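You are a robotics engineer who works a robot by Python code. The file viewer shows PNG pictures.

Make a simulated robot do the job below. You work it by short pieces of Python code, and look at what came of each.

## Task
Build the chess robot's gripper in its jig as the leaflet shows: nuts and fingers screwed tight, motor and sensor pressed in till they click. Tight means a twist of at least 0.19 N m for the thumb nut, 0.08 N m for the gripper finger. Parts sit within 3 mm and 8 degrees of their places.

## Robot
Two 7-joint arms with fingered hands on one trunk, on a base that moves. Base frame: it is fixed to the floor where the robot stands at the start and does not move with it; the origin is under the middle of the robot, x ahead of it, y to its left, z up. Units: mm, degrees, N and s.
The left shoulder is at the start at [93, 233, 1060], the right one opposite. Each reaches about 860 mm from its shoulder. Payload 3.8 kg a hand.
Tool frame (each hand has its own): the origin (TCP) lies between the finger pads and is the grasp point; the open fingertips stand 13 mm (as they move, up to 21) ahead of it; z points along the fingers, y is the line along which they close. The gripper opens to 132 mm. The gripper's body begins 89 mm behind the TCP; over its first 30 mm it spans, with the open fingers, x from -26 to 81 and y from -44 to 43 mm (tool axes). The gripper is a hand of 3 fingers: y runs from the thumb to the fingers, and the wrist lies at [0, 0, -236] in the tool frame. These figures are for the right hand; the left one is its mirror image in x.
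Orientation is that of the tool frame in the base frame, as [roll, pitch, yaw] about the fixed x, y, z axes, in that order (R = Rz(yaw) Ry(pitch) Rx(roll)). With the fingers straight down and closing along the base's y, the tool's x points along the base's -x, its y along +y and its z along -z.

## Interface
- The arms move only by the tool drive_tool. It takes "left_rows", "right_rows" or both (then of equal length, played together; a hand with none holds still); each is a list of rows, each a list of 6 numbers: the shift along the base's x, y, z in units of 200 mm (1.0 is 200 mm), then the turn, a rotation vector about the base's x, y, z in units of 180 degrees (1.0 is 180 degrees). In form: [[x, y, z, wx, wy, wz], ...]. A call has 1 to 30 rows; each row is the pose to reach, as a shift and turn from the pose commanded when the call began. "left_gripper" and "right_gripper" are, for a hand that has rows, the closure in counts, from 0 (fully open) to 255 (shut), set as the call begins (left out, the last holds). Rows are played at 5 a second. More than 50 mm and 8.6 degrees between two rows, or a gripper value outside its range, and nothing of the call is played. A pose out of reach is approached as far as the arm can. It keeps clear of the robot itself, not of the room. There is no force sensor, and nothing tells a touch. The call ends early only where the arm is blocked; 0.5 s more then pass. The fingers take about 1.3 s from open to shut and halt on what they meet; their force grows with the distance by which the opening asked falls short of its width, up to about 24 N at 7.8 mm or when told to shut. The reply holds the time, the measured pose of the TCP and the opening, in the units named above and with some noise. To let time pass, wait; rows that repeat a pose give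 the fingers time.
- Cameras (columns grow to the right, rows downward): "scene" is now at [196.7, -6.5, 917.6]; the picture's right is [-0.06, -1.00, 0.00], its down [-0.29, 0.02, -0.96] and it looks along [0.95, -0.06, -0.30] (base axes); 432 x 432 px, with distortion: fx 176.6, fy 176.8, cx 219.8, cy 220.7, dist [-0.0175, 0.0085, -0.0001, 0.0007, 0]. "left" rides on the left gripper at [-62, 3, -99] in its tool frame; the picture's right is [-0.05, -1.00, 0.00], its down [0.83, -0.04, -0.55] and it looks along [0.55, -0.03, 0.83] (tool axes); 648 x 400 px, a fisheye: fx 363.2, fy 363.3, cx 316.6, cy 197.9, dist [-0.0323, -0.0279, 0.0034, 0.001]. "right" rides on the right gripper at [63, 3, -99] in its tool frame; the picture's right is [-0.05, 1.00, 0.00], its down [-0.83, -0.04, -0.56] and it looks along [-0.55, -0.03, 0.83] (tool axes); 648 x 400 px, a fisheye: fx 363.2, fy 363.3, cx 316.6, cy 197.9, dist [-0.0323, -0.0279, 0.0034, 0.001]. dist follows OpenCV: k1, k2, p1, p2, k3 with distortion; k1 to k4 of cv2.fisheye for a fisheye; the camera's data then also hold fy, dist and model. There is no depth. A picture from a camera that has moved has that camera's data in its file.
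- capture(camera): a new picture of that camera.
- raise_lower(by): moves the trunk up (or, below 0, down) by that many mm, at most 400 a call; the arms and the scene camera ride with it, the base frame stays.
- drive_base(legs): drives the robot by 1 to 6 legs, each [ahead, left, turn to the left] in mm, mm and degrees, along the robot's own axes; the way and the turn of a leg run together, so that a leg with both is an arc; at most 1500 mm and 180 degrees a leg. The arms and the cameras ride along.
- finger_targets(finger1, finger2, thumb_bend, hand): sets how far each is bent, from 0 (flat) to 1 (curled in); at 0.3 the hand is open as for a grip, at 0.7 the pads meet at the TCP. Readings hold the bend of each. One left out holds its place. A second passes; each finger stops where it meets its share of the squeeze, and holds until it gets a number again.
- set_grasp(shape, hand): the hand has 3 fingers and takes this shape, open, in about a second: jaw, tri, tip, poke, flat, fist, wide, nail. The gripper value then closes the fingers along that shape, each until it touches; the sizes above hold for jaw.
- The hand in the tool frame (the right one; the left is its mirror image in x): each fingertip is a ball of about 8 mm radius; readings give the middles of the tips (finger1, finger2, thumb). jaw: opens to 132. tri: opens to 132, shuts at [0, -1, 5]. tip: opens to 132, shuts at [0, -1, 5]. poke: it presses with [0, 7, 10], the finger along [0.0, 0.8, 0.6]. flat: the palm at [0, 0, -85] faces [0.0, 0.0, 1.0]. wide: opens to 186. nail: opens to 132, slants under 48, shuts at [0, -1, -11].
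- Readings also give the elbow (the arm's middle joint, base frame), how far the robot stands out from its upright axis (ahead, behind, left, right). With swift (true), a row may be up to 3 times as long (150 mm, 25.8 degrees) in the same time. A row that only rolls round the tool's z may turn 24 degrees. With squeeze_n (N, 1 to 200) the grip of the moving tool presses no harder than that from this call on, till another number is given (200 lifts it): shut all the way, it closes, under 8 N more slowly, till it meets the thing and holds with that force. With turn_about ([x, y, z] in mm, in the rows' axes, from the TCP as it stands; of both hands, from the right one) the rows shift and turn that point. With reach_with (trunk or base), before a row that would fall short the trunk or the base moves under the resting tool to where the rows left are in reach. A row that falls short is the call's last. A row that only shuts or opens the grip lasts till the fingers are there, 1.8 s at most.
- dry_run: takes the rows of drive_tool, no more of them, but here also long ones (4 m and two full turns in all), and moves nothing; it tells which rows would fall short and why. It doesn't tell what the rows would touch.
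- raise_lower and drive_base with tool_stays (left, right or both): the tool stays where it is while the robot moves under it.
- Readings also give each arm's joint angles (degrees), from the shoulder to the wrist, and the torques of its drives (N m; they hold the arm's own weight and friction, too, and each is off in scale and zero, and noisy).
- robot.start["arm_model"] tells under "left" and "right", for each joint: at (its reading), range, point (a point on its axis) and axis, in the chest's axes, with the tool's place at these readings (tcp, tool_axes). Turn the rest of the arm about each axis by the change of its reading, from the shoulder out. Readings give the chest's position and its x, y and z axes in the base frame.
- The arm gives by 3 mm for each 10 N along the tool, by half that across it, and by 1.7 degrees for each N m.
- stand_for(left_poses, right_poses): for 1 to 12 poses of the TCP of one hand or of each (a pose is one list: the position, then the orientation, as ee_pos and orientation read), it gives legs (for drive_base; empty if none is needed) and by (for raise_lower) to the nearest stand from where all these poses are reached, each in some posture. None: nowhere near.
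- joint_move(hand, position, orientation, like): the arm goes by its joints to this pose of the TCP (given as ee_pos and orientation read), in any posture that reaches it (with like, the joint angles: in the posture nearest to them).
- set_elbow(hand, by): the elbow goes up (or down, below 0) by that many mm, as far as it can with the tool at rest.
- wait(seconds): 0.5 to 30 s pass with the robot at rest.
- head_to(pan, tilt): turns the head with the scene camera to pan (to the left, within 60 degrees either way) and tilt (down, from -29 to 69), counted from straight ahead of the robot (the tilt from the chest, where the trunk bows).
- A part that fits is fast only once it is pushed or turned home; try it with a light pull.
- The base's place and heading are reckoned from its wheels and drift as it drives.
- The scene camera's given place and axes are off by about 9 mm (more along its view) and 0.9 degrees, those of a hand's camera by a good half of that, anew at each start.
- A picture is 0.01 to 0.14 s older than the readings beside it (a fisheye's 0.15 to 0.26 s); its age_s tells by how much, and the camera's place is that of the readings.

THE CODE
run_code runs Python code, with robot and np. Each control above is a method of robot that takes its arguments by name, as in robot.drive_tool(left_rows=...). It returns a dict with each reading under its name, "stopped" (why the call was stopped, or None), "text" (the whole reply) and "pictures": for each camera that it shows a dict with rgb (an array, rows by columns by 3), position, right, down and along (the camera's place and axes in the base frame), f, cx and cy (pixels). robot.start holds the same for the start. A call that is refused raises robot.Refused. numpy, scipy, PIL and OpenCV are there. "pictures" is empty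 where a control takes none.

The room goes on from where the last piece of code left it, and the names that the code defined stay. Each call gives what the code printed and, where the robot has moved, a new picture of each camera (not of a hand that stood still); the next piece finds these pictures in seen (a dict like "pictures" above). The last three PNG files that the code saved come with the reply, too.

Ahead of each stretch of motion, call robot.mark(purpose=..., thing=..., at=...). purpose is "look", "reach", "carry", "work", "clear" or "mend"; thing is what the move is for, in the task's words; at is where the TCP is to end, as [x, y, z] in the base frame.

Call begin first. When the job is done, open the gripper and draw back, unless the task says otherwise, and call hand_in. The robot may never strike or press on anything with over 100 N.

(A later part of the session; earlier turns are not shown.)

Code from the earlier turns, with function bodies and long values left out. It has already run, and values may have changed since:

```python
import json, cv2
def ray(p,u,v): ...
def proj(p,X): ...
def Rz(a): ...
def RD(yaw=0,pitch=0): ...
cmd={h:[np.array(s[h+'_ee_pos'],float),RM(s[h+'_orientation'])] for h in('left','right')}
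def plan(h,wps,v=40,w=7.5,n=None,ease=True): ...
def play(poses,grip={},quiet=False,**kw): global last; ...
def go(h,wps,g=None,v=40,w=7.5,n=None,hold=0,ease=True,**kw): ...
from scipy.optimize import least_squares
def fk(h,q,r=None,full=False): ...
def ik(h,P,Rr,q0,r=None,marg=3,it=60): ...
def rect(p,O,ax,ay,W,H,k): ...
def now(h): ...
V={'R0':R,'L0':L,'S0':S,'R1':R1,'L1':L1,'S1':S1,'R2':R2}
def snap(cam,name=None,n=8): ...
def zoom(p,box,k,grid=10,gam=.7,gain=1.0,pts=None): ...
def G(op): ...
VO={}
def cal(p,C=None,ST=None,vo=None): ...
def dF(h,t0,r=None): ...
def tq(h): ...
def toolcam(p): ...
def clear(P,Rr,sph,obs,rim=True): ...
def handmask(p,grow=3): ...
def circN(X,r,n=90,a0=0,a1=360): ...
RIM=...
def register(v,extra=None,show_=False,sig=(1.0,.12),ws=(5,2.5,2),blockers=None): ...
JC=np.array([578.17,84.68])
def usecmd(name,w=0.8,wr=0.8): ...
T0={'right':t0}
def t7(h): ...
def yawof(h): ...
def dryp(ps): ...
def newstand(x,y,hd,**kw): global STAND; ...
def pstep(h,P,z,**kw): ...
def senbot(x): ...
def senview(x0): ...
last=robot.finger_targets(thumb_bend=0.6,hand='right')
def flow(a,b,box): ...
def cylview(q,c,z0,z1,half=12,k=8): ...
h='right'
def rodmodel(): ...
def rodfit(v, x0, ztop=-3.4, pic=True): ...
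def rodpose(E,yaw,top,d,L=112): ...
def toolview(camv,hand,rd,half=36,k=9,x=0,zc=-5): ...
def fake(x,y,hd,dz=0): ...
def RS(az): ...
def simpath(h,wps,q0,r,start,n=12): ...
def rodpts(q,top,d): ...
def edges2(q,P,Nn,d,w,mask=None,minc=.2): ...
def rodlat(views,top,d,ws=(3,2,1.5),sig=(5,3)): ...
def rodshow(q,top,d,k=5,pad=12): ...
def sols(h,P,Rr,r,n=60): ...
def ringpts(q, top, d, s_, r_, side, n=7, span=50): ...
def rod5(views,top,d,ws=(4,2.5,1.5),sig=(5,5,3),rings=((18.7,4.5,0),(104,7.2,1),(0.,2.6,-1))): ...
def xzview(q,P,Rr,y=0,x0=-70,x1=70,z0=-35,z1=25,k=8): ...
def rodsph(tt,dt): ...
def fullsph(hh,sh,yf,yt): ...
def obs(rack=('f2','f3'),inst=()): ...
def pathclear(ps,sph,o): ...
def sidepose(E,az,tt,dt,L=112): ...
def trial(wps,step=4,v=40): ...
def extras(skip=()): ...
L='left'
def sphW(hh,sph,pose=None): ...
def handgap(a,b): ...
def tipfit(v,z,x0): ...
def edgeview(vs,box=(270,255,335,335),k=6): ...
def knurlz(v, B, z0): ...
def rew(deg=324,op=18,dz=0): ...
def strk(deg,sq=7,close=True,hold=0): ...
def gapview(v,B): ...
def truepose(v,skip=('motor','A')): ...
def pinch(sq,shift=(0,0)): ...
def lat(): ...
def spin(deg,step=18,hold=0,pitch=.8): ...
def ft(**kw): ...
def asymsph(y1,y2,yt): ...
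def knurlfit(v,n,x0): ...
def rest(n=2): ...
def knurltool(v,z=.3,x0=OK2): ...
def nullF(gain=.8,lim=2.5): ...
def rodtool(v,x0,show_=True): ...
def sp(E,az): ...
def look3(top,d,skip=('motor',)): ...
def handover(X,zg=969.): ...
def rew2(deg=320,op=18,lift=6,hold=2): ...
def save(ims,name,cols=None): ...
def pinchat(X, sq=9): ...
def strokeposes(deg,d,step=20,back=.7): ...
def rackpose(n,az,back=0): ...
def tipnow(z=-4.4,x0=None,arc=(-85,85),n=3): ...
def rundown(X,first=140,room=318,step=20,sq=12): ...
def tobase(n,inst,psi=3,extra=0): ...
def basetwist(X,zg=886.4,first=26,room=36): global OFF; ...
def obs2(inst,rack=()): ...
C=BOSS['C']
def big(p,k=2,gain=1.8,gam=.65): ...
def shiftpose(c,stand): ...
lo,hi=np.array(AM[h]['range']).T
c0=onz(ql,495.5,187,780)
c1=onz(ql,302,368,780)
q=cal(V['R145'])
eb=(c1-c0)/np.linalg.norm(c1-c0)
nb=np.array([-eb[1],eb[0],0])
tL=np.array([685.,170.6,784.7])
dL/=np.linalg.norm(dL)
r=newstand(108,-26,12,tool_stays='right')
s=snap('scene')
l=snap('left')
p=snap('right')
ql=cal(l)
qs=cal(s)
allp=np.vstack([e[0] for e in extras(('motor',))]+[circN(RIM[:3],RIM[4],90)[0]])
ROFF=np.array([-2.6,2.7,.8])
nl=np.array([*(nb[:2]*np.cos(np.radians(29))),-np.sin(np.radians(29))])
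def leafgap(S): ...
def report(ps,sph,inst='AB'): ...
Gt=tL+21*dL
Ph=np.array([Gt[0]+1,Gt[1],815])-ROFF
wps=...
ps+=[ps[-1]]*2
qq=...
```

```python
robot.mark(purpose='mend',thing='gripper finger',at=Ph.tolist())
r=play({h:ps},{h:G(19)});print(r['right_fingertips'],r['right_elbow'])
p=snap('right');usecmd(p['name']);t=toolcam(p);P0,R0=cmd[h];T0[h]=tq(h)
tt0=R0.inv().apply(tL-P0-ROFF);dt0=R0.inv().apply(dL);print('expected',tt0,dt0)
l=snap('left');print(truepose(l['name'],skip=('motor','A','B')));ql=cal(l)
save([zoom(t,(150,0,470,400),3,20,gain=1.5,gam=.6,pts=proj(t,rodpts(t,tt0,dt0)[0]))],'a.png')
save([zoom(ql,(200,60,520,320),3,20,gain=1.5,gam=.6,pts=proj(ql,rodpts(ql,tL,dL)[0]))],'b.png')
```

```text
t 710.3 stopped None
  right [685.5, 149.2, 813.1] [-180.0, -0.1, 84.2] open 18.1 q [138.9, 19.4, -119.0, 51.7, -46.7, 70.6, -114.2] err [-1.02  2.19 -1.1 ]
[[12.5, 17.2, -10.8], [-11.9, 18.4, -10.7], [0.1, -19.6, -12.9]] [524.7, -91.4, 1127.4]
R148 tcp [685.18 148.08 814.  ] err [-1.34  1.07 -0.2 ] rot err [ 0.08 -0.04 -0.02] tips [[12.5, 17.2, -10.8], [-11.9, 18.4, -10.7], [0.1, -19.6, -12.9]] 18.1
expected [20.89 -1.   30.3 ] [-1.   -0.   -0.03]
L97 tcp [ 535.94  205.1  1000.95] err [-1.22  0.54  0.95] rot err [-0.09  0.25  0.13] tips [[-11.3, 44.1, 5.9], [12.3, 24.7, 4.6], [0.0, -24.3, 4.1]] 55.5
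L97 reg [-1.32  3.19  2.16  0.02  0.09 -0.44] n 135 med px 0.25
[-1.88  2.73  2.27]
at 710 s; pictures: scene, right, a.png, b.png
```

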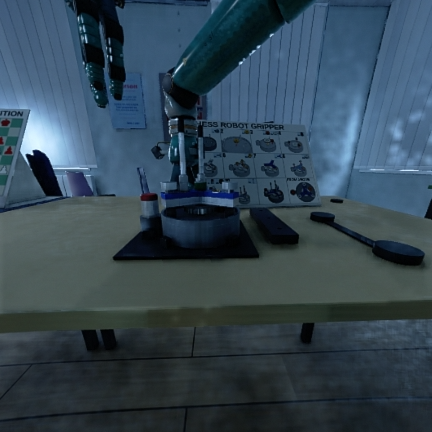

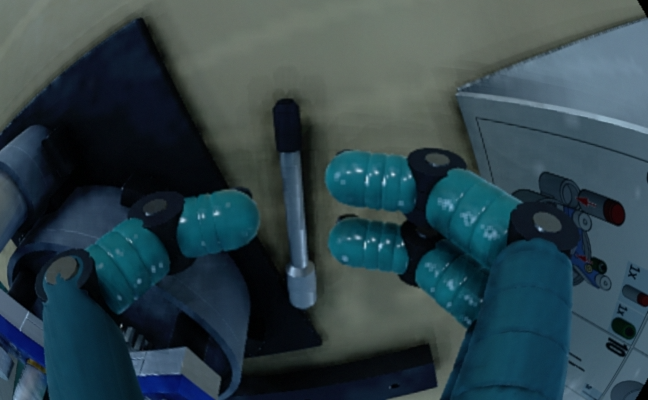

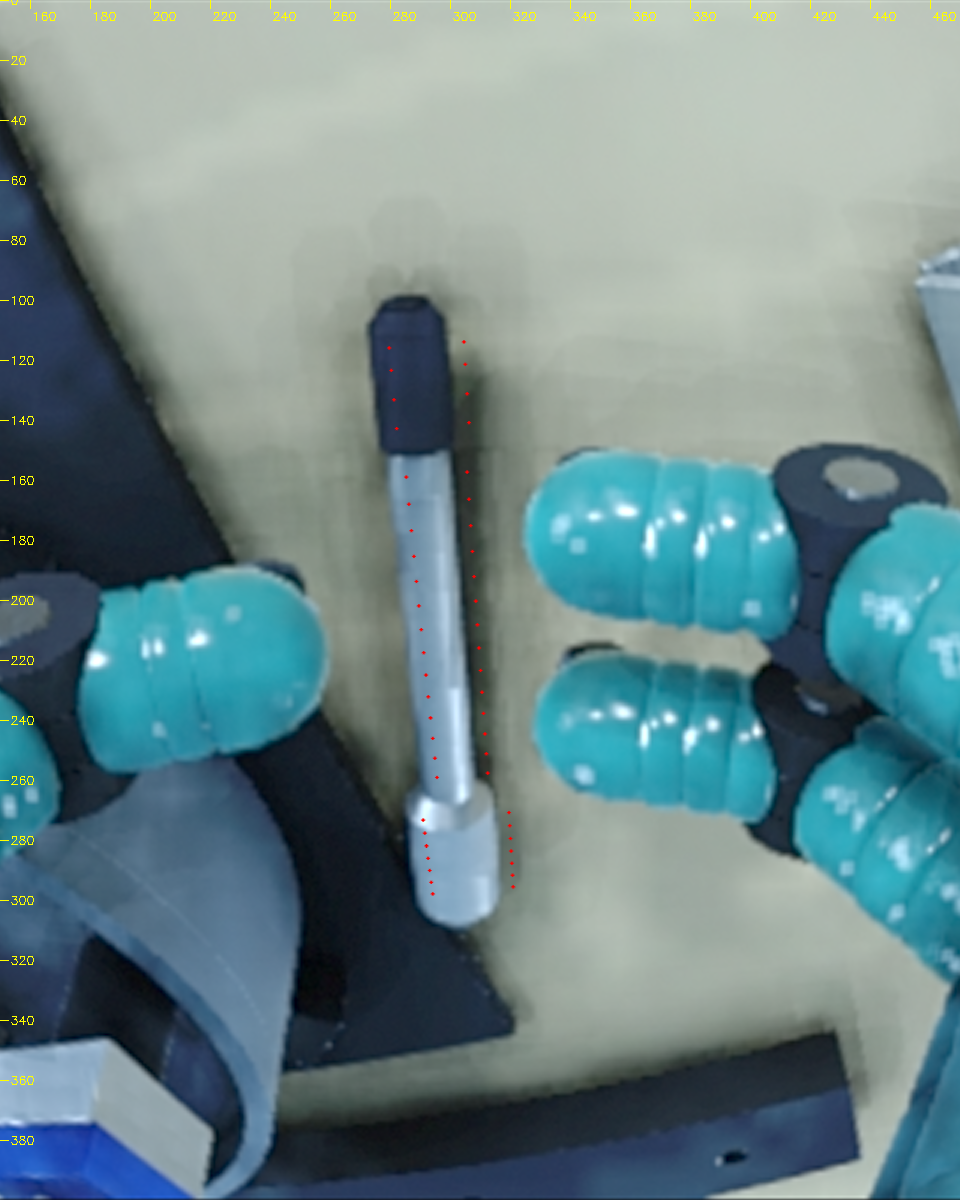

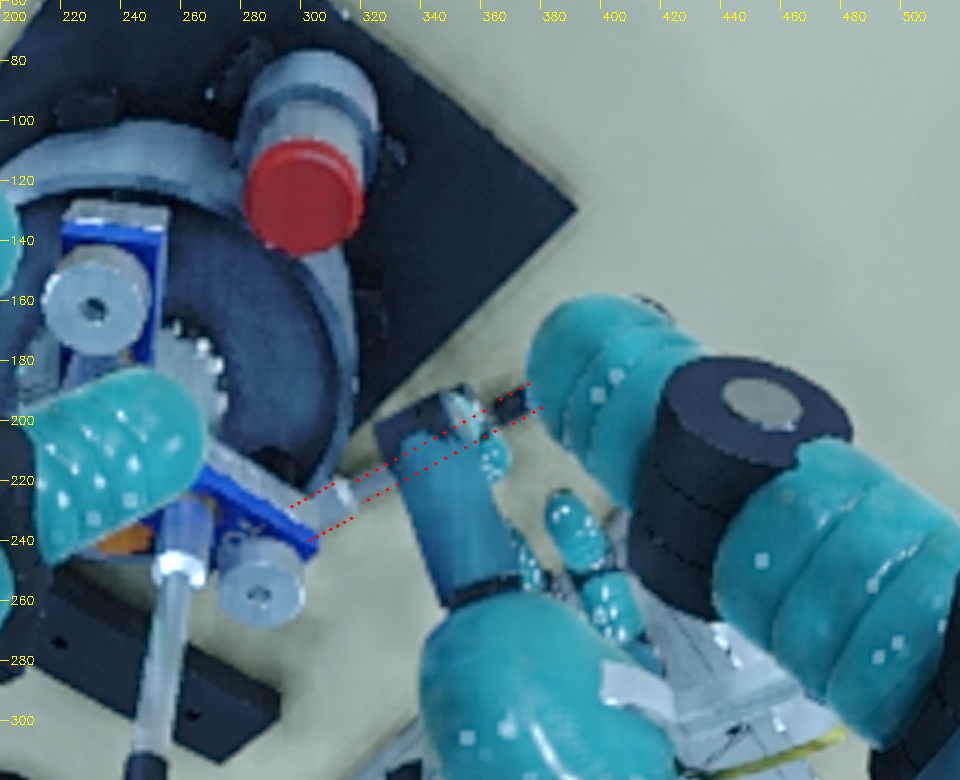

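```python
def lyfit(v,x0,ztip):
    # rod lying on the table, seen from the right hand pointing down: x, y of its top and its heading in the tool frame
    t=toolcam(V[v]);m=handmask(V[v],1);x=np.r_[x0,ztip]
    def model(x):
        d=np.array([-1,x[2],-.03]);d/=np.linalg.norm(d);top=np.array([x[0],x[1],x[3]]);P,N=rodpts(t,top,d);Tn=np.tile(d,(len(P),1))
        for rg in((18.7,4.65,0),(81.5,7.0,0),(104,7.0,0),(0,2.7,0)):
            p_,t_=ringpts(t,top,d,*rg,n=9,span=45);P=np.vstack([P,p_]);N=np.vstack([N,np.tile(d,(len(p_),1))]);Tn=np.vstack([Tn,t_])
        return P,N,Tn,top,d
    for w in(4,2.5,1.5):
        e=edges2(t,*model(x)[:3],w,m,minc=.15)
        o=least_squares(lambda y:np.r_[((proj(t,model(y)[0])-e[0])*e[1]).sum(1)[e[2]],.02*(y[:2]-x0[:2]),.5*(y[3]-ztip)],x,loss='cauchy',f_scale=.4);x=o.x
    print(v,x,'slope %.4f'%x[2],'n',e[2].sum(),'med',np.median(np.abs(o.fun)).round(2));return x,zoom(t,(240,60,360,340),3,20,gain=1.7,gam=.6,pts=proj(t,model(x)[0]))
x,im=lyfit('R148',[21.5,-3.2,0.],30.3)
e=truepose('R148',skip=('motor','A','B','C'));print(e);qr=cal(V['R148'])
save([im,zoom(qr,(0,0,400,400),2,0,gain=1.6,gam=.6,pts=proj(qr,np.vstack([circN(RIM[:3],RIM[4],120)[0],circN([*JC[:2],830],68,120)[0]])))],'a.png')
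print(RIM)
Pg=P0+R0.apply([x[0]-20.5,x[1]+2.2,0]);Pg[2]=776;print(Pg)
for z in(805,795,785,776): print(z,clear([*(Pg[:2]+ROFF[:2]),z+.8],R0,fullsph(h,'nail',18,19.6),obs2('AB')))
```

```text
R148 [21.   -2.97 -0.01 30.94] slope -0.0056 n 85 med 0.24
R148 reg [-2.04  2.03 -0.52 -0.05 -0.   -0.  ] n 75 med px 0.1
[-2.21  1.92 -0.51]
[578.17  84.66 829.76  63.79  68.28]
[685.8  147.59 776.  ]
805 (12.4, 'rim')
795 (8.7, 'rim')
785 (5.7, 'rim')
776 (5.6, 'rim')
at 710 s; pictures: a.png
```

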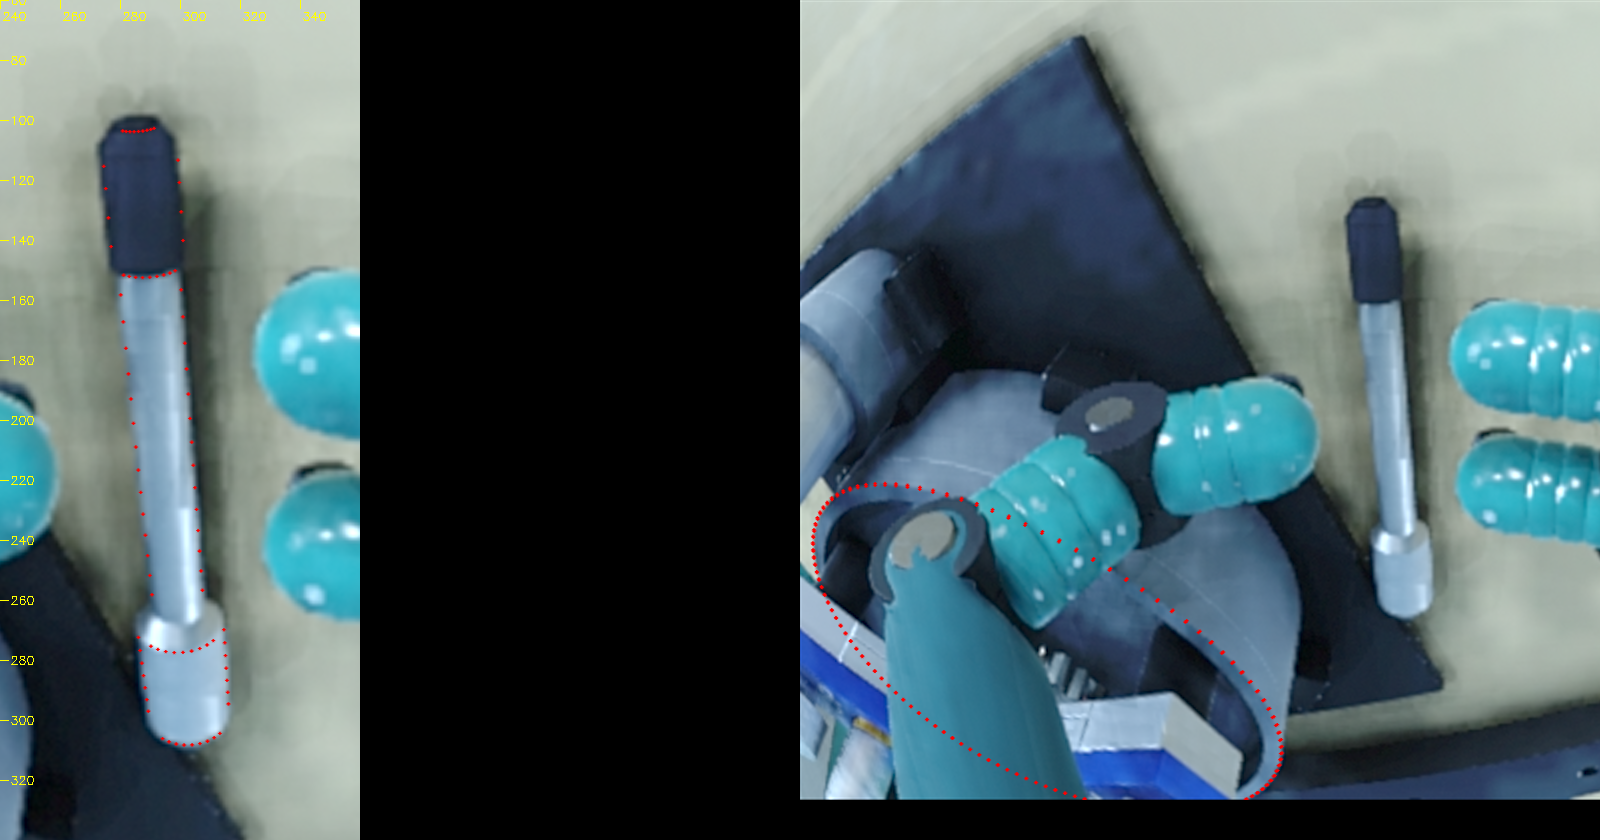

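```python
ql=cal(V['L97'])
def azview(q,z,c,half=22,k=14,gain=4):
    im=rect(q,np.array([c[0]-half,c[1]+half,z]),np.array([1.,0,0]),np.array([0,-1.,0]),2*half,2*half,k);im=np.ascontiguousarray((255*np.clip(gain*im/255.,0,1)**.7).astype(np.uint8))
    for x_ in range(int(c[0]-half)//5*5+5,int(c[0]+half),5): cv2.putText(im,str(x_),(int((x_-c[0]+half)*k)-10,20),0,.4,(255,255,0),1);cv2.line(im,(int((x_-c[0]+half)*k),0),(int((x_-c[0]+half)*k),8),(255,255,0),1)
    for y_ in range(int(c[1]-half)//5*5+5,int(c[1]+half),5): cv2.putText(im,str(y_),(10,int((c[1]+half-y_)*k)+4),0,.4,(255,255,0),1);cv2.line(im,(0,int((c[1]+half-y_)*k)),(8,int((c[1]+half-y_)*k)),(255,255,0),1)
    return im
save([azview(qr,797,(622,143)),azview(ql,797,(622,143))],'a.png')
save([zoom(qr,(100,150,220,240),8,10,gain=4,gam=.7)],'b.png')
```

```text
at 710 s; pictures: a.png, b.png
```

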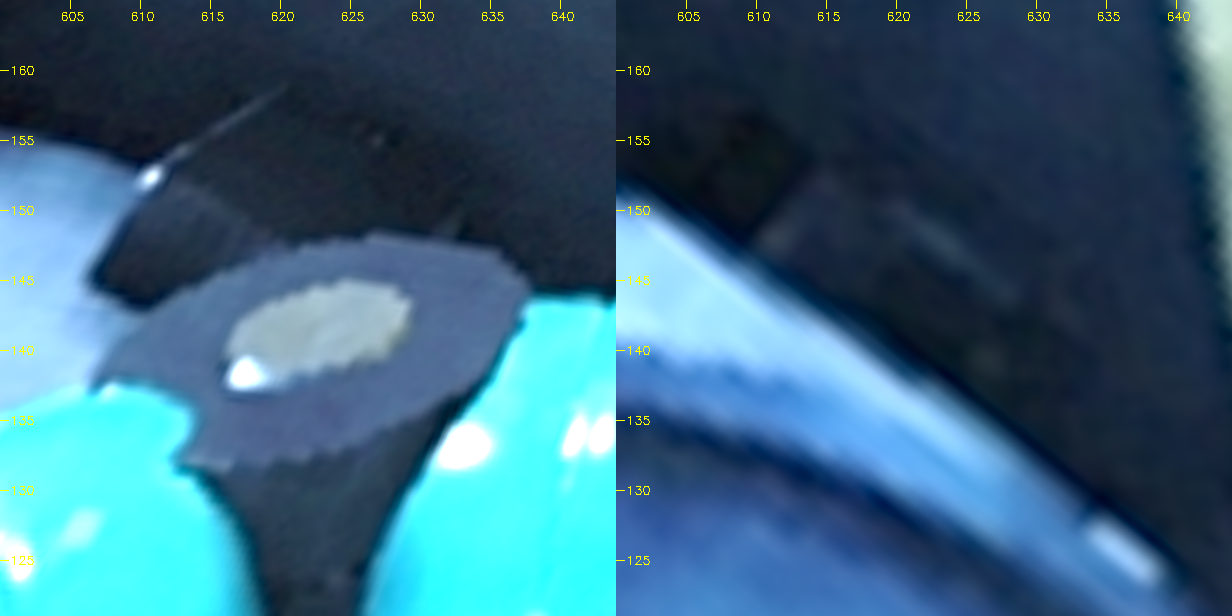

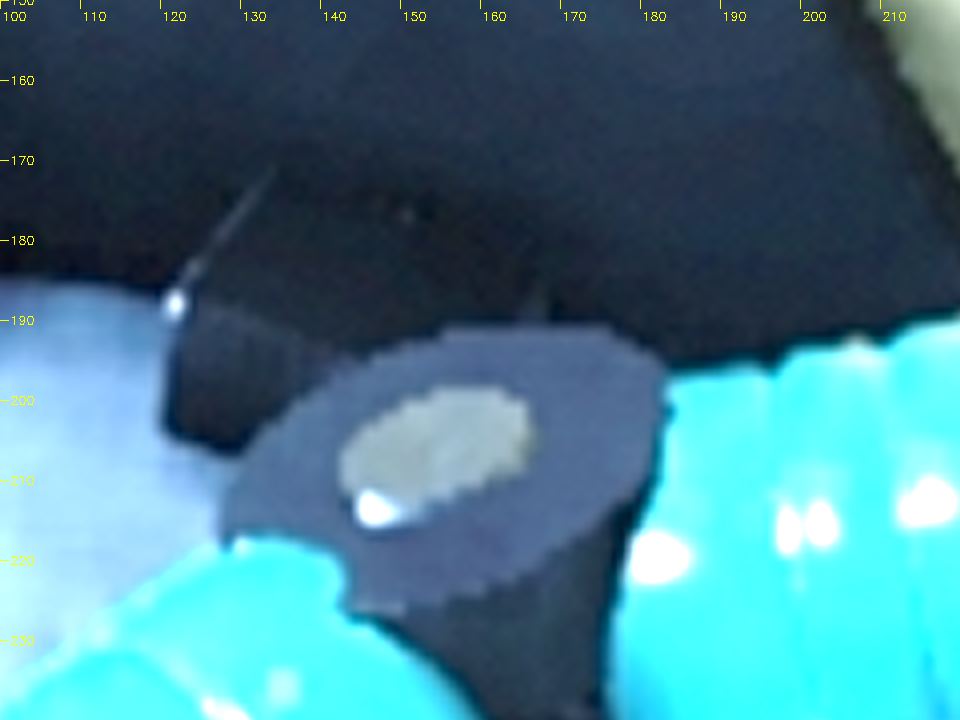

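```python
robot.mark(purpose='mend',thing='gripper finger',at=Pg.tolist())
go(h,[([Pg[0],Pg[1],798],None),([Pg[0],Pg[1],781],None)],v=12,quiet=True,hold=1);print('F',dF(h,T0[h]),last['right_ee_pos'],now(h)[0],last['right_fingertips']);T0[h]=tq(h)
for z in(779,777.5,776.3,775.2,774.2):
    f,zz=pstep(h,Pg,z)
    if f>1.5: break
print(last['right_fingertips'])
p=snap('right',n=4);x,im=lyfit(p['name'],[20.5,-2.2,-.005],-7.);save([im,zoom(V[p['name']],(100,60,480,340),3,0,gain=1.7,gam=.6)],'a.png')
```

```text
F 0.12548547496296414 [685.5, 149.9, 783.0] [683.88 148.87 782.53] [[12.5, 17.2, -10.8], [-11.9, 18.4, -10.7], [0.1, -19.6, -12.9]]
cmd 779.0 F 0.9 read z 779.5 cam z 779.6 xy [1.06 0.17] open 18.1 None
cmd 777.5 F 0.4 read z 778.9 cam z 779.3 xy [0.46 0.37] open 18.1 None
cmd 776.3 F 2.4 read z 777.2 cam z 777.7 xy [0.46 0.77] open 18.2 None
[[12.5, 17.2, -10.8], [-11.9, 18.4, -10.7], [0.1, -19.6, -12.9]]
R149 tcp [685.05 149.71 777.72] err [-0.75  2.12  1.42] rot err [0.17 0.02 0.06] tips [[12.5, 17.2, -10.8], [-11.9, 18.4, -10.7], [0.1, -19.6, -12.9]] 18.2
R149 [21.17 -2.06 -0.   -5.68] slope -0.0045 n 86 med 0.21
at 713 s; pictures: scene, right, a.png
```

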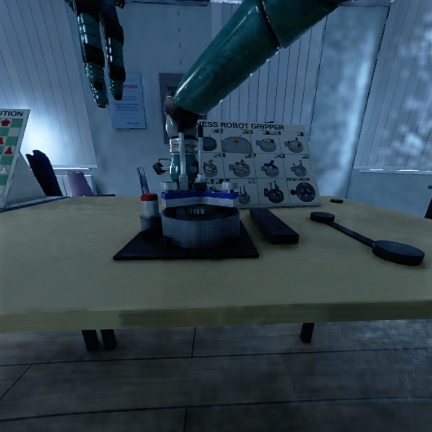

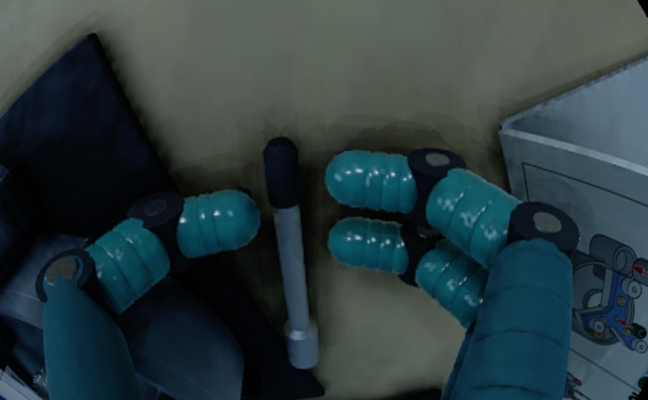

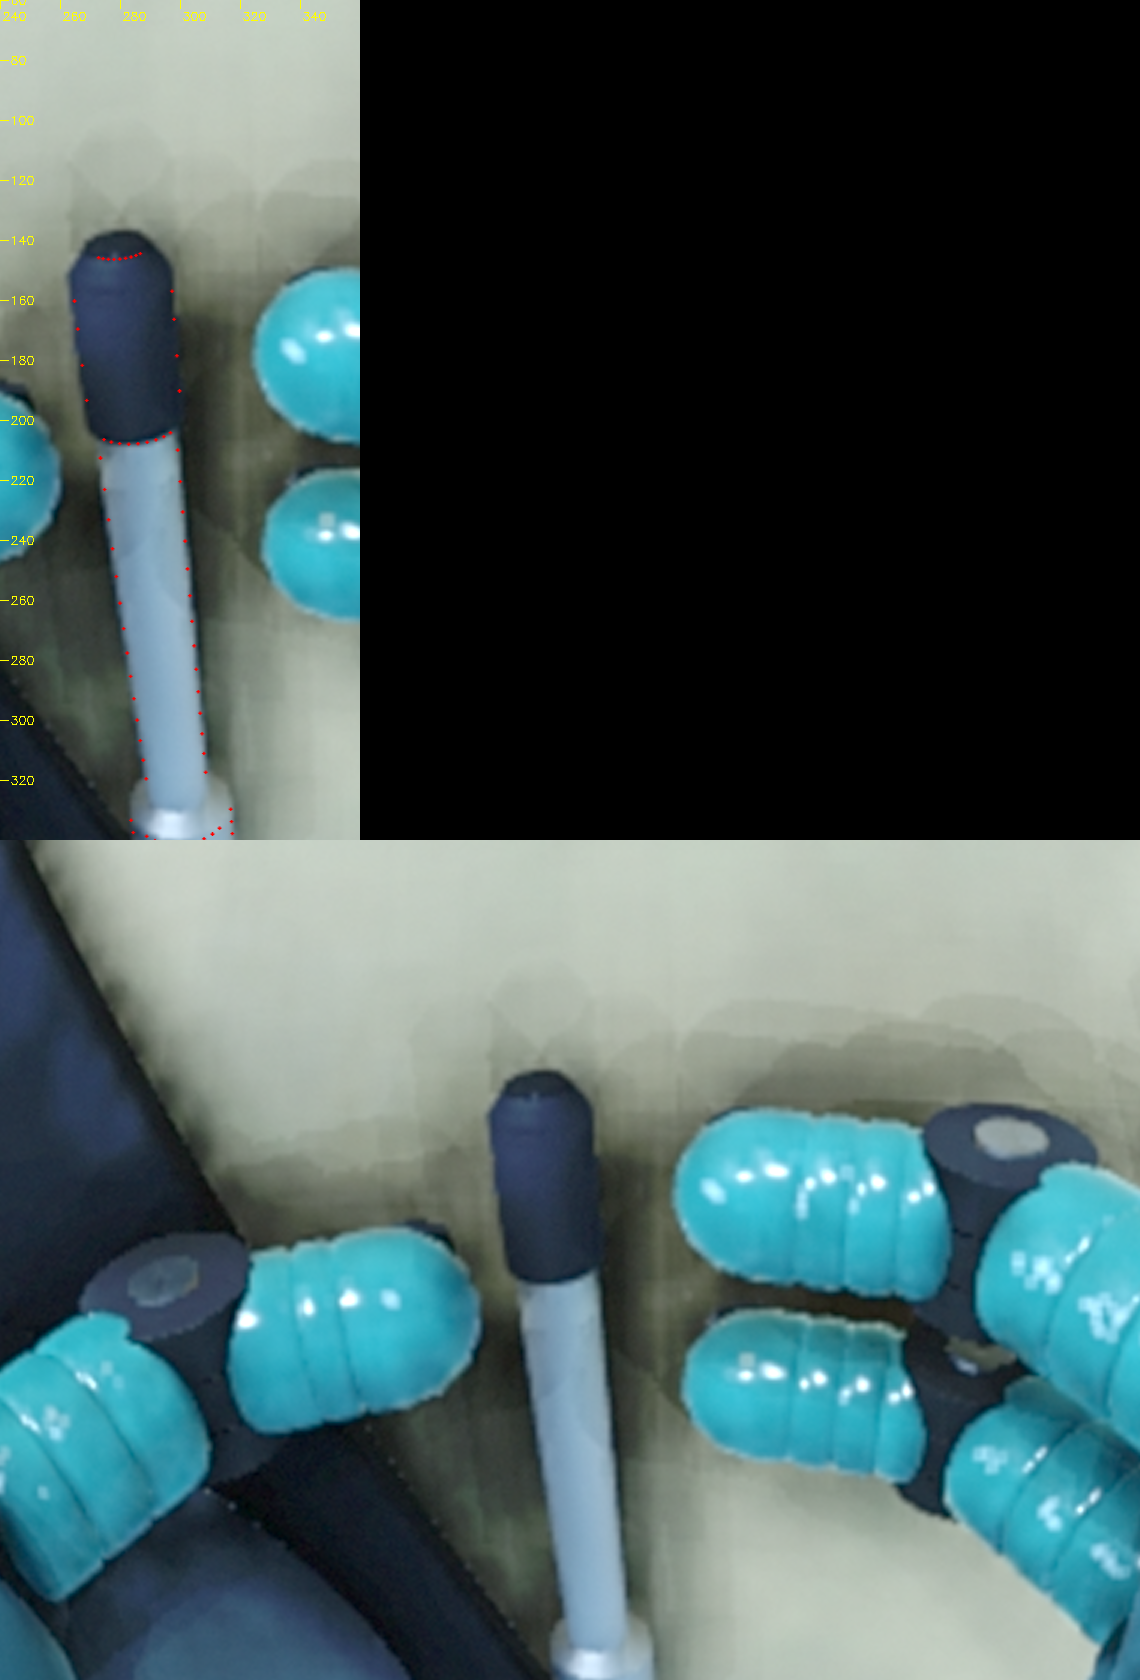

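```python
R0=cmd[h][1];Pd=np.array([715.5,89,776.9])
wps=[([Pg[0]+4,Pg[1]-2,778.5],RD(-94.8)),([699,130,779],RD(-89)),([Pd[0]-.5,Pd[1]+4,778.7],RD(-80.5)),(Pd,RD(-80))]
sv=cmd[h];cmd[h]=[np.array([Pg[0],Pg[1],776.9]),R0];ps=plan(h,wps,v=9,w=3);cmd[h]=sv;ps+=[ps[-1]]
report(ps[::2],fullsph(h,'nail',8,11));report(ps[-1:],fullsph(h,'nail',18,20))
Pm=Pd+RD(-80).apply([-31,0,0]);report([(Pm,RD(-80))],fullsph(h,'nail',18,20))
ok=dryp({h:ps})
```

```text
0 [688. 147. 778.] (7.5, 'rim') leaf 28.4 left 89.6 zmin 782
1 [697. 135. 779.] (1.4, 'rim') leaf 24.5 left 103.6 zmin 783
2 [704. 120. 779.] (-2.5, 'rim') leaf 22.3 left 118.4 zmin 783
3 [711. 105. 779.] (-1.6, 'rim') leaf 20.6 left 133.3 zmin 783
4 [715.  91. 778.] (0.9, 'rim') leaf 21.1 left 145.7 zmin 782
5 [716.  89. 777.] (1.2, 'rim') leaf 20.9 left 147.4 zmin 781
0 [716.  89. 777.] (-2.4, 'rim') leaf 17.2 left 147.4 zmin 780
0 [721.  58. 777.] (9.5, 'rim') leaf 21.4 left 166.5 zmin 780
every row is in reach
at 713 s; pictures: scene
```

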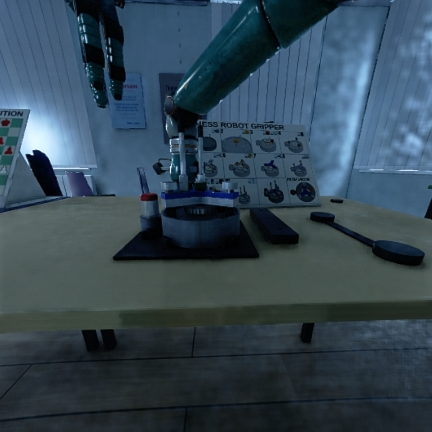

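```python
Pd=np.array([725.5,86,776.9])
wps=[([Pg[0]+6,Pg[1]-2,778.5],RD(-94.8)),([707,133,779],RD(-89)),([719.5,108,779],RD(-83)),([Pd[0]-.6,Pd[1]+4,778.7],RD(-80.3)),(Pd,RD(-80))]
sv=cmd[h];cmd[h]=[np.array([Pg[0],Pg[1],776.9]),R0];ps=plan(h,wps,v=10,w=3);cmd[h]=sv;ps+=[ps[-1]]
report(ps,fullsph(h,'nail',8,11));report(ps[-1:],fullsph(h,'nail',18,20))
Pm=Pd+RD(-80).apply([-31,0,0]);report([(Pm,RD(-80))],fullsph(h,'nail',18,20))
cm=min(clear(P_+ROFF,R_,fullsph(h,'nail',8,11),obs2('AB'))[0] for P_,R_ in ps)
if cm>4 and dryp({h:ps}):
    robot.mark(purpose='mend',thing='gripper finger',at=Pd.tolist())
    r=play({h:[(np.array([Pg[0],Pg[1],776.9]),R0)]*2},{h:255},squeeze_n=6,quiet=True);f=np.array(r['right_fingertips']);print(f,r['right_opening'],dF(h,T0[h]))
    if f[1,1]-f[2,1]>17:
        r=play({h:ps});print(r['right_fingertips'],dF(h,T0[h]))
    p=snap('right',n=4);x,im=lyfit(p['name'],[21,-1.2,-.005],-6.);save([im,zoom(V[p['name']],(100,60,480,400),3,0,gain=1.7,gam=.6)],'a.png')
```

```text
0 [689. 147. 778.] (8.0, 'rim') leaf 27.9 left 89.9 zmin 782
1 [696. 143. 779.] (8.6, 'rim') leaf 22.9 left 97.8 zmin 783
2 [703. 137. 779.] (8.1, 'rim') leaf 18.5 left 107.2 zmin 783
3 [709. 130. 779.] (7.3, 'rim') leaf 15.6 left 115.7 zmin 783
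4 [713. 123. 779.] (6.7, 'rim') leaf 14.0 left 124.0 zmin 783
5 [717. 114. 779.] (6.5, 'rim') leaf 13.3 left 132.3 zmin 783
6 [720. 105. 779.] (7.3, 'rim') leaf 13.1 left 140.2 zmin 783
7 [723.  97. 779.] (9.0, 'rim') leaf 13.2 left 148.1 zmin 783
8 [725.  89. 778.] (10.8, 'rim') leaf 13.8 left 154.8 zmin 782
9 [725.  86. 777.] (11.3, 'rim') leaf 13.5 left 156.8 zmin 781
10 [725.  86. 777.] (11.3, 'rim') leaf 13.5 left 156.8 zmin 781
0 [725.  86. 777.] (7.8, 'rim') leaf 9.8 left 156.8 zmin 780
0 [731.  55. 777.] (19.9, 'rim') leaf 14.0 left 176.6 zmin 780
every row is in reach
[[ 12.    8.2 -11.3]
 [-12.    7.7 -11. ]
 [ -0.1 -12.3 -13.4]] 4.0 0.831654188943361
t 716.8 stopped None
  right [723.9, 87.0, 778.6] [180.0, -0.4, 99.9] open 2.9 q [134.2, 26.8, -119.4, 54.8, -50.5, 67.2, -134.5] err [-1.6  1.   1.7]
[[12.0, 8.2, -11.3], [-12.0, 7.7, -11.0], [0.8, -12.3, -11.7]] 0.9987343398801501
R150 tcp [723.35  88.72 779.11] err [-2.15  2.72  2.21] rot err [ 0.26  0.12 -0.05] tips [[12.0, 8.2, -11.3], [-12.0, 7.7, -11.0], [0.8, -12.3, -11.7]] 2.9
R150 [21.52 -1.15 -0.02 -5.54] slope -0.0244 n 69 med 0.2
at 717 s; pictures: scene, right
```

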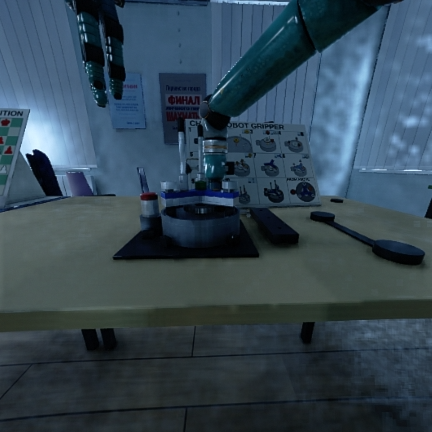

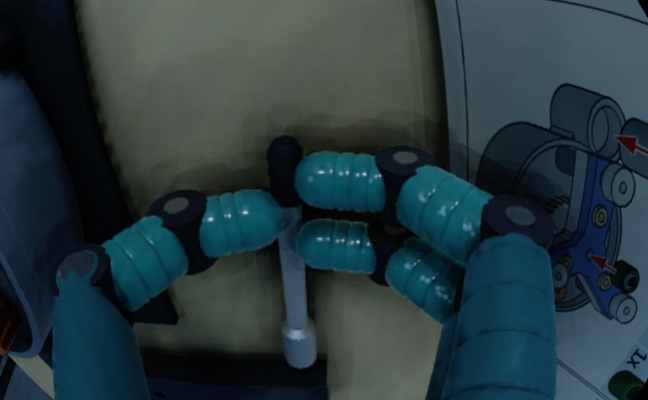

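```python
P0,R0=cmd[h];R1=RD(-81.2);Pm=P0+R0.apply([-30.7,-1.1,0]);Pm[2]=777
robot.mark(purpose='mend',thing='gripper finger',at=Pm.tolist())
r=play({h:[(P0,R0),(P0+[0,0,.7],R0)]},{h:G(17)},quiet=True);f=np.array(r['right_fingertips']);print(f)
assert f[1,1]>14 and f[2,1]<-15
go(h,[(P0+.25*(Pm-P0)+[0,0,3],RD(-80.4)),(Pm+[0,0,2.5],R1)],v=10,hold=1,quiet=True);T0[h]=tq(h)
p=snap('right',n=4);x,im=lyfit(p['name'],[52,-.5,0.],-3.);save([im,zoom(V[p['name']],(100,20,480,400),3,0,gain=1.7,gam=.6)],'a.png')
print('rod at the thumb: y',x[1]+x[2]*x[0],'z',x[3]-.03*x[0])
```

```text
[[ 12.1  16.  -11.3]
 [-12.8  16.5 -10.7]
 [ -0.1 -18.1 -11.6]]
R151 tcp [729.24  57.75 779.95] err [-0.51  2.17  0.45] rot err [0.33 0.01 0.4 ] tips [[12.1, 16.0, -11.3], [-12.8, 16.5, -10.7], [-0.1, -18.1, -11.6]] 15.2
R151 [52.79 -0.27 -0.02 -4.55] slope -0.0151 n 86 med 0.18
rod at the thumb: y -1.065260104492157 z -6.131061241046438
at 720 s; pictures: scene, right
```

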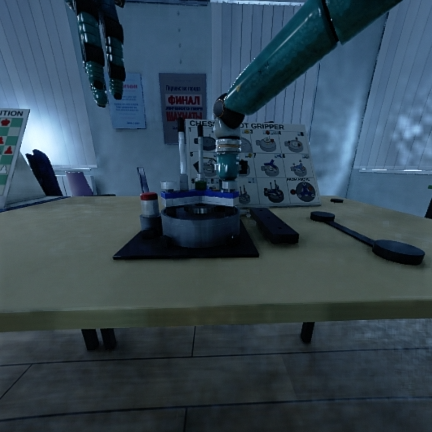

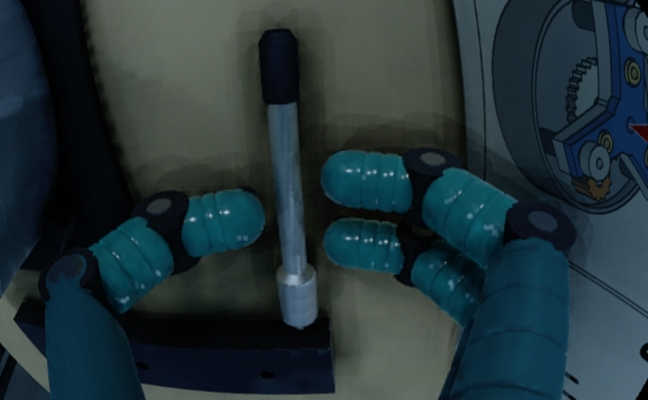

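```python
R1=RD(-81.8);cmd[h][1]=cmd[h][1]
go(h,[([Pm[0],Pm[1],777.6],R1)],quiet=True,n=1);f=dF(h,T0[h]);print(f)
for z in(776.8,776.1):
    if f>1.3: break
    f,zz=pstep(h,Pm,z)
P=cmd[h][0].copy()
r=play({h:[(P+[0,0,.4],R1)]*2},{h:255},squeeze_n=8,quiet=True);f=np.array(r['right_fingertips']);print(f,r['right_opening'],dF(h,T0[h]))
assert f[1,1]-f[2,1]>18
robot.mark(purpose='carry',thing='gripper finger',at=(P+[0,0,30]).tolist())
r=play({h:[(P+[-.1*z,.15*z,z],R1) for z in(3,9,16,24,30,30,30)]},quiet=True);print(r['right_fingertips'],r['right_opening'])
p=snap('right');x,im=lyfit(p['name'],[52.7,-1.,0.],-6.3);save([im,zoom(V[p['name']],(100,20,480,400),3,0,gain=1.7,gam=.6)],'a.png')
print('rod at the thumb: y',x[1]+x[2]*x[0],'z',x[3]-.03*x[0])
t=toolcam(p);tt,dt=rod5([(t,handmask(p))],np.array([x[0],x[1],x[3]]),np.array([-1,x[2],-.03]),rings=((18.7,4.65,0),(81.5,7.,0),(104,7.,0),(0,2.7,0)),sig=(2,1,2));print(tt,dt*100,tt+52.7*dt)
```

```text
1.3214680978820752
[[ 11.    9.4 -11.1]
 [-12.    9.1 -10.8]
 [ -0.1  -9.6 -12.9]] 3.3 0.34676408868541264
[[11.0, 9.4, -11.1], [-12.0, 9.1, -10.8], [0.3, -9.7, -12.3]] 2.5
R152 tcp [726.48  62.38 808.22] err [-0.27  2.31  0.62] rot err [0.35 0.04 0.08] tips [[11.0, 9.4, -11.1], [-12.0, 9.1, -10.8], [0.3, -9.7, -12.3]] 2.5
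R152 [53.36 -0.24  0.01 -7.24] slope 0.0087 n 61 med 0.24
rod at the thumb: y 0.2216306375032693 z -8.845310786240445
n [50] med 0.19
[53.41 -0.21 -7.4 ] [-99.96   0.81  -2.66] [ 0.73  0.22 -8.8 ]
at 723 s; pictures: scene, right
```

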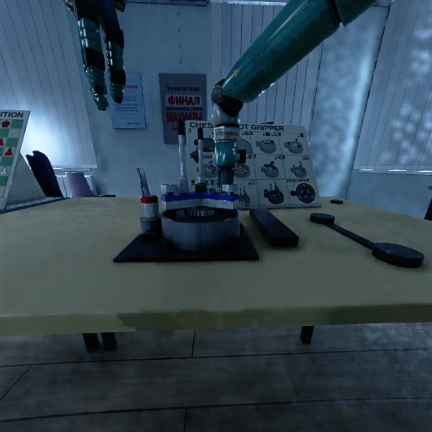

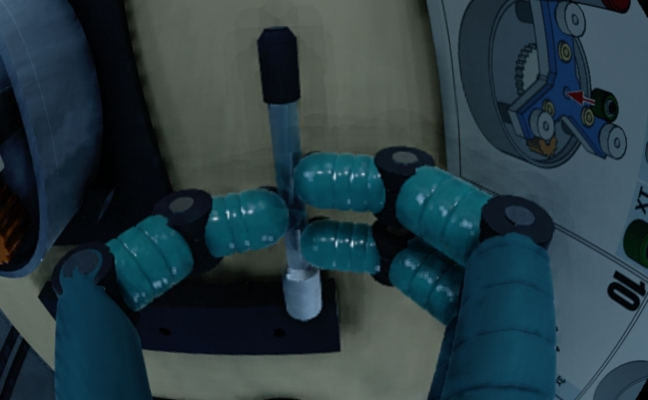

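```python
AZ=84;ROFF=np.array([-2.5,2.6,.8]);LOFF=np.array([-2.5,2.9,1.])
wps=[([722,50,868],RD(-84,-10)),([698,25,925],RD(-88,-42)),([640,14,956],RD(-93,-76)),sp([580,42,897],AZ+1),sp([C[0]+.3,C[1]-.5,888],AZ),sp([C[0],C[1],869.7],AZ)]
psR=plan(h,wps,v=24,w=6.5);psR+=[psR[-1]]*2
YV=158;PLv=np.r_[(C+68*Rz(YV).apply([1,0,0]))[:2],1000.]-LOFF*[1,1,0]
psL=plan(L,[([505,150,1003],RD(150)),(PLv,RD(YV))],n=12);psL=[tuple(cmd[L])]*(len(psR)-14)+psL+[psL[-1]]*2
sph=np.vstack([fullsph(h,'nail',9,10),rodsph(tt,dt)]);sl_=np.vstack([asymsph(45,25,25),fullsph(L,'tri',25,25)])
qq=np.array(last['right_joint angles'])
for i,((P_,R_),(Pl,Rl)) in enumerate(zip(psR,psL)):
    S=sphW(h,sph,(P_+ROFF,R_));qq,e_,el=ik(h,P_,R_,qq)
    print(i,np.round(P_),clear(P_+ROFF,R_,sph,obs2('AB')),'leaf',leafgap(S),'hands',handgap(sphW(L,sl_,(Pl+LOFF,Rl)),S),'zmin %.0f'%(S[:,2]-S[:,3]).min(),clear(Pl+LOFF,Rl,sl_,obs2('AB')),np.round(qq),round(e_,1))
ok=dryp({h:psR,L:psL});print(len(psR),ok)
```

```text
0 [726.  59. 816.] (30.6, 'endA-10') leaf 39.2 hands 164.0 zmin 818 (70.3, 'FB') [ 138.   33. -120.   62.  -50.   67. -133.] 0.1
1 [725.  56. 840.] (38.0, 'nutA') leaf 53.9 hands 168.5 zmin 840 (70.3, 'FB') [ 140.   38. -119.   66.  -48.   66. -133.] 0.0
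2 [723.  52. 862.] (47.9, 'nutA') leaf 68.2 hands 174.6 zmin 858 (70.3, 'FB') [ 141.   42. -118.   69.  -47.   65. -133.] 0.0
3 [720.  47. 878.] (56.7, 'nutA') leaf 80.6 hands 180.4 zmin 870 (70.3, 'FB') [ 142.   47. -116.   73.  -46.   62. -133.] 0.0
4 [717.  42. 891.] (63.8, 'nutA') leaf 93.0 hands 185.5 zmin 878 (70.3, 'FB') [ 142.   53. -114.   78.  -44.   58. -135.] 0.0
5 [712.  36. 903.] (71.2, 'nutA') leaf 104.7 hands 190.2 zmin 884 (70.3, 'FB') [ 141.   58. -112.   83.  -43.   54. -136.] 0.0
6 [707.  31. 913.] (78.4, 'nutA') leaf 115.1 hands 197.5 zmin 889 (70.3, 'FB') [ 139.   63. -110.   87.  -40.   50. -138.] 0.0
7 [701.  26. 922.] (82.1, 'FA') leaf 124.8 hands 197.1 zmin 892 (68.8, 'FB') [ 137.   68. -107.   91.  -38.   46. -141.] 0.0
8 [694.  23. 930.] (81.4, 'FA') leaf 134.4 hands 194.8 zmin 894 (65.5, 'FB') [ 134.   72. -104.   95.  -35.   42. -144.] 0.0
9 [686.  20. 937.] (78.9, 'FA') leaf 145.3 hands 188.3 zmin 897 (62.8, 'FB') [ 130.   77. -101.   99.  -31.   38. -148.] 0.0
10 [676.  18. 945.] (77.3, 'FA') leaf 156.8 hands 179.0 zmin 900 (59.8, 'FB') [ 125.   80.  -97.  103.  -26.   33. -153.] 0.0
11 [664.  16. 951.] (76.7, 'FA') leaf 168.5 hands 166.6 zmin 902 (56.7, 'FB') [ 119.   84.  -91.  108.  -20.   29. -160.] 0.1
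12 [651.  14. 955.] (75.6, 'FA') leaf 179.9 hands 150.9 zmin 903 (52.7, 'FB') [ 109.   86.  -84.  112.  -13.   25. -169.] 0.0
13 [637.  14. 956.] (69.8, 'nutC') leaf 190.5 hands 133.3 zmin 901 (50.3, 'FB') [  89.   85.  -63.  115.  -16.   23. -169.] 0.0
14 [617.  23. 956.] (47.5, 'nutC') leaf 203.1 hands 104.5 zmin 899 (50.2, 'FB') [  75.   82.  -48.  120.  -19.   18. -169.] 0.1
15 [594.  38. 955.] (23.9, 'nutC') leaf 215.1 hands 70.5 zmin 897 (47.0, 'FB') [  65.   76.  -41.  124.  -24.   13. -169.] 0.2
16 [577.  56. 953.] (15.6, 'nutC') leaf 222.3 hands 42.6 zmin 894 (40.4, 'FB') [  62.   71.  -40.  126.  -28.    8. -169.] 0.0
17 [572.  63. 936.] (9.6, 'nutC') leaf 216.9 hands 42.4 zmin 877 (36.2, 'FB') [  61.   69.  -41.  126.  -31.    7. -169.] 0.0
18 [572.  63. 928.] (3.5, 'bossC') leaf 212.7 hands 48.7 zmin 869 (35.3, 'FB') [  60.   68.  -41.  126.  -33.    7. -169.] 0.2
19 [572.  63. 928.] (3.5, 'bossC') leaf 212.7 hands 48.7 zmin 869 (35.3, 'FB') [  60.   68.  -41.  126.  -33.    7. -169.] 0.2
20 [572.  63. 928.] (3.5, 'bossC') leaf 212.7 hands 48.7 zmin 869 (35.3, 'FB') [  60.   68.  -41.  126.  -33.    7. -169.] 0.2
every row is in reach
21 True
at 723 s; pictures: scene
```

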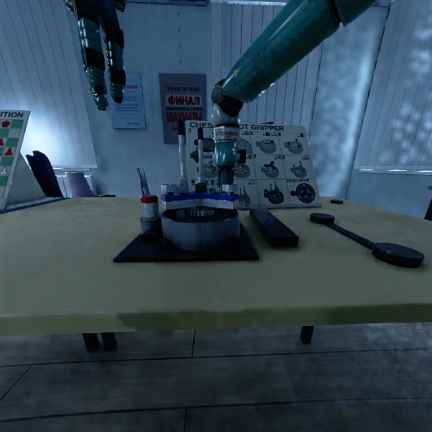

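```python
AZ=74
qA,e,_=ik(h,np.array([720,48,872.]),RD(-87,-10),np.array(last['right_joint angles']));print(np.round(qA),e)
PB,RB=sp([598,26,898],AZ);qB,e,_=ik(h,PB,RB,[128,78,-124,130,-70,-42,-118]);print(np.round(qB),e)
for u in np.linspace(0,1,7):
    P_,A_=fk(h,qA*(1-u)+qB*u);z_=A_[:,2];print(np.round(P_),'az %.0f pitch %.0f roll %.0f'%(np.degrees(np.arctan2(*(np.cross(A_[:,1],[0,0,-1.]))[1::-1])),np.degrees(np.arccos(-z_[2])),np.degrees(np.arcsin(A_[2,1]))))
wps=[([720,48,872],RD(-87,-10)),([697,25,920],RD(-98,-38)),([650,14,952],RD(-106,-68)),sp([598,26,898],AZ-1),sp([C[0]+.5,C[1]-.8,888],AZ),sp([C[0],C[1],869.7],AZ)]
psR=plan(h,wps,v=24,w=6.5);psR+=[psR[-1]]*2
psL=plan(L,[([505,150,1003],RD(150)),(PLv,RD(YV))],n=12);psL=[tuple(cmd[L])]*(len(psR)-14)+psL+[psL[-1]]*2
qq=np.array(last['right_joint angles'])
for i,((P_,R_),(Pl,Rl)) in enumerate(zip(psR,psL)):
    S=sphW(h,sph,(P_+ROFF,R_));qq,e_,el=ik(h,P_,R_,qq)
    print(i,np.round(P_),clear(P_+ROFF,R_,sph,obs2('AB')),'hands',handgap(sphW(L,sl_,(Pl+LOFF,Rl)),S),'zmin %.0f'%(S[:,2]-S[:,3]).min(),np.round(qq),round(e_,1))
ok=dryp({h:psR,L:psL});print(len(psR),ok)
```

```text
[ 143.   44. -118.   72.  -47.   64. -129.] 0.17301086447924846
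[ 128.   82. -123.  131.  -80.  -39. -105.] 0.0675328769711812
[720.  48. 872.] az 93 pitch 10 roll 0
[735.  46. 843.] az 90 pitch 20 roll 6
[734.  47. 829.] az 86 pitch 32 roll 10
[718.  52. 833.] az 82 pitch 45 roll 11
[688.  54. 855.] az 78 pitch 59 roll 10
[648.  50. 897.] az 75 pitch 75 roll 6
[603.  32. 956.] az 74 pitch 92 roll -0
0 [726.  59. 816.] (30.3, 'endA-10') hands 163.6 zmin 819 [ 138.   33. -120.   62.  -50.   67. -133.] 0.1
1 [724.  55. 841.] (36.9, 'nutA') hands 166.9 zmin 841 [ 140.   38. -119.   66.  -48.   66. -131.] 0.0
2 [722.  50. 863.] (46.6, 'nutA') hands 174.1 zmin 860 [ 142.   42. -118.   70.  -47.   65. -130.] 0.0
3 [718.  46. 879.] (54.6, 'nutA') hands 180.2 zmin 872 [ 143.   47. -117.   75.  -46.   61. -129.] 0.0
4 [714.  40. 891.] (60.7, 'nutA') hands 184.5 zmin 879 [ 144.   52. -117.   81.  -46.   56. -127.] 0.0
5 [710.  35. 901.] (66.7, 'nutA') hands 188.0 zmin 885 [ 144.   58. -116.   87.  -45.   50. -126.] 0.0
6 [704.  30. 910.] (70.3, 'FA') hands 189.0 zmin 888 [ 144.   63. -115.   92.  -45.   45. -125.] 0.0
7 [698.  26. 918.] (72.6, 'FA') hands 188.3 zmin 891 [ 143.   68. -115.   97.  -45.   39. -124.] 0.0
8 [691.  22. 927.] (73.3, 'FA') hands 185.2 zmin 893 [ 142.   73. -114.  103.  -45.   32. -124.] 0.0
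9 [682.  19. 935.] (72.3, 'FA') hands 178.4 zmin 897 [ 141.   78. -113.  108.  -45.   26. -125.] 0.0
10 [672.  17. 943.] (70.7, 'FA') hands 169.3 zmin 900 [ 139.   82. -112.  114.  -44.   19. -126.] 0.0
11 [661.  15. 949.] (69.3, 'FA') hands 158.0 zmin 901 [ 135.   85. -109.  119.  -43.   12. -129.] 0.1
12 [650.  14. 952.] (68.1, 'FA') hands 144.2 zmin 901 [ 127.   88. -103.  124.  -41.    4. -133.] 0.3
13 [639.  16. 954.] (66.4, 'nutC') hands 128.5 zmin 900 [ 108.   90.  -85.  127.  -40.    0. -138.] 0.1
14 [626.  20. 955.] (53.0, 'nutC') hands 110.0 zmin 899 [  88.   88.  -66.  129.  -44.   -3. -140.] 0.1
15 [613.  27. 956.] (38.3, 'nutC') hands 88.5 zmin 898 [  73.   83.  -53.  131.  -50.   -7. -140.] 0.1
16 [598.  36. 956.] (24.4, 'nutC') hands 64.5 zmin 897 [  67.   79.  -49.  132.  -54.  -10. -141.] 0.0
17 [578.  57. 950.] (14.1, 'nutC') hands 37.3 zmin 891 [  76.   78.  -60.  135.  -49.  -17. -147.] 0.0
18 [574.  62. 937.] (9.6, 'nutC') hands 39.1 zmin 878 [  75.   76.  -61.  134.  -50.  -17. -148.] 0.0
19 [574.  63. 928.] (3.5, 'bossC') hands 46.5 zmin 869 [  73.   75.  -61.  134.  -52.  -17. -148.] 0.2
20 [574.  63. 928.] (3.5, 'bossC') hands 46.5 zmin 869 [  73.   75.  -61.  134.  -52.  -17. -148.] 0.2
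21 [574.  63. 928.] (3.5, 'bossC') hands 46.5 zmin 869 [  73.   75.  -61.  134.  -52.  -17. -148.] 0.2
every row is in reach
22 True
at 723 s; pictures: scene
```

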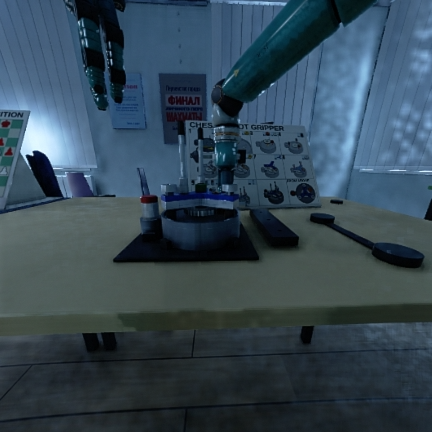

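```python
def evalp(wps):
    ps_=plan(h,wps,v=24,w=6.5);qq=np.array(last['right_joint angles']);mx=0;mm=99
    for P_,R_ in ps_:
        q2,e_,el=ik(h,P_,R_,qq);mx=max(mx,np.abs(q2-qq).max()+e_);qq=q2;mm=min(mm,np.minimum(qq-lo,hi-qq).min())
    return mx,mm,qq,ps_
res_=[]
for ya in(-104,-109,-114):
  for zz in(925,940):
    for yy in(15,35):
      for AZ_ in(70,76):
        w_=[([720,48,872],RD(-88,-10)),([695,35,zz-12],RD((ya-91)/2,-38)),([645,yy,zz],RD(ya,-66)),([605,30,953],RD((ya+AZ_-180)/2,-86)),sp([C[0]+3,C[1]-3,892],AZ_),sp([C[0],C[1],869.7],AZ_)]
        mx,mm,qq,ps_=evalp(w_);res_.append((mx,mm,ya,zz,yy,AZ_,np.round(qq),w_))
for a in sorted(res_,key=lambda a:a[0])[:8]: print(np.round(a[:2],1),a[2:7])
```

```text
[9.4 6.6] (-109, 925, 15, 70, array([ 119.,   74., -118.,  136.,  -62.,  -47., -128.]))
[ 9.5 10.1] (-109, 925, 15, 76, array([ 112.,   78., -108.,  132.,  -74.,  -36., -118.]))
[9.7 6.6] (-109, 940, 15, 70, array([ 120.,   74., -119.,  136.,  -63.,  -48., -127.]))
[ 9.9 10.1] (-109, 940, 15, 76, array([ 112.,   77., -109.,  132.,  -74.,  -37., -118.]))
[11.3  6.8] (-109, 925, 35, 70, array([ 125.,   72., -125.,  136.,  -63.,  -51., -125.]))
[11.3 10.3] (-109, 925, 35, 76, array([ 120.,   75., -119.,  132.,  -75.,  -42., -115.]))
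[11.6  6.8] (-109, 940, 35, 70, array([ 126.,   72., -126.,  136.,  -63.,  -51., -124.]))
[11.7 10.3] (-109, 940, 35, 76, array([ 121.,   75., -119.,  132.,  -75.,  -42., -115.]))
at 723 s; pictures: none, as the robot has not moved
```

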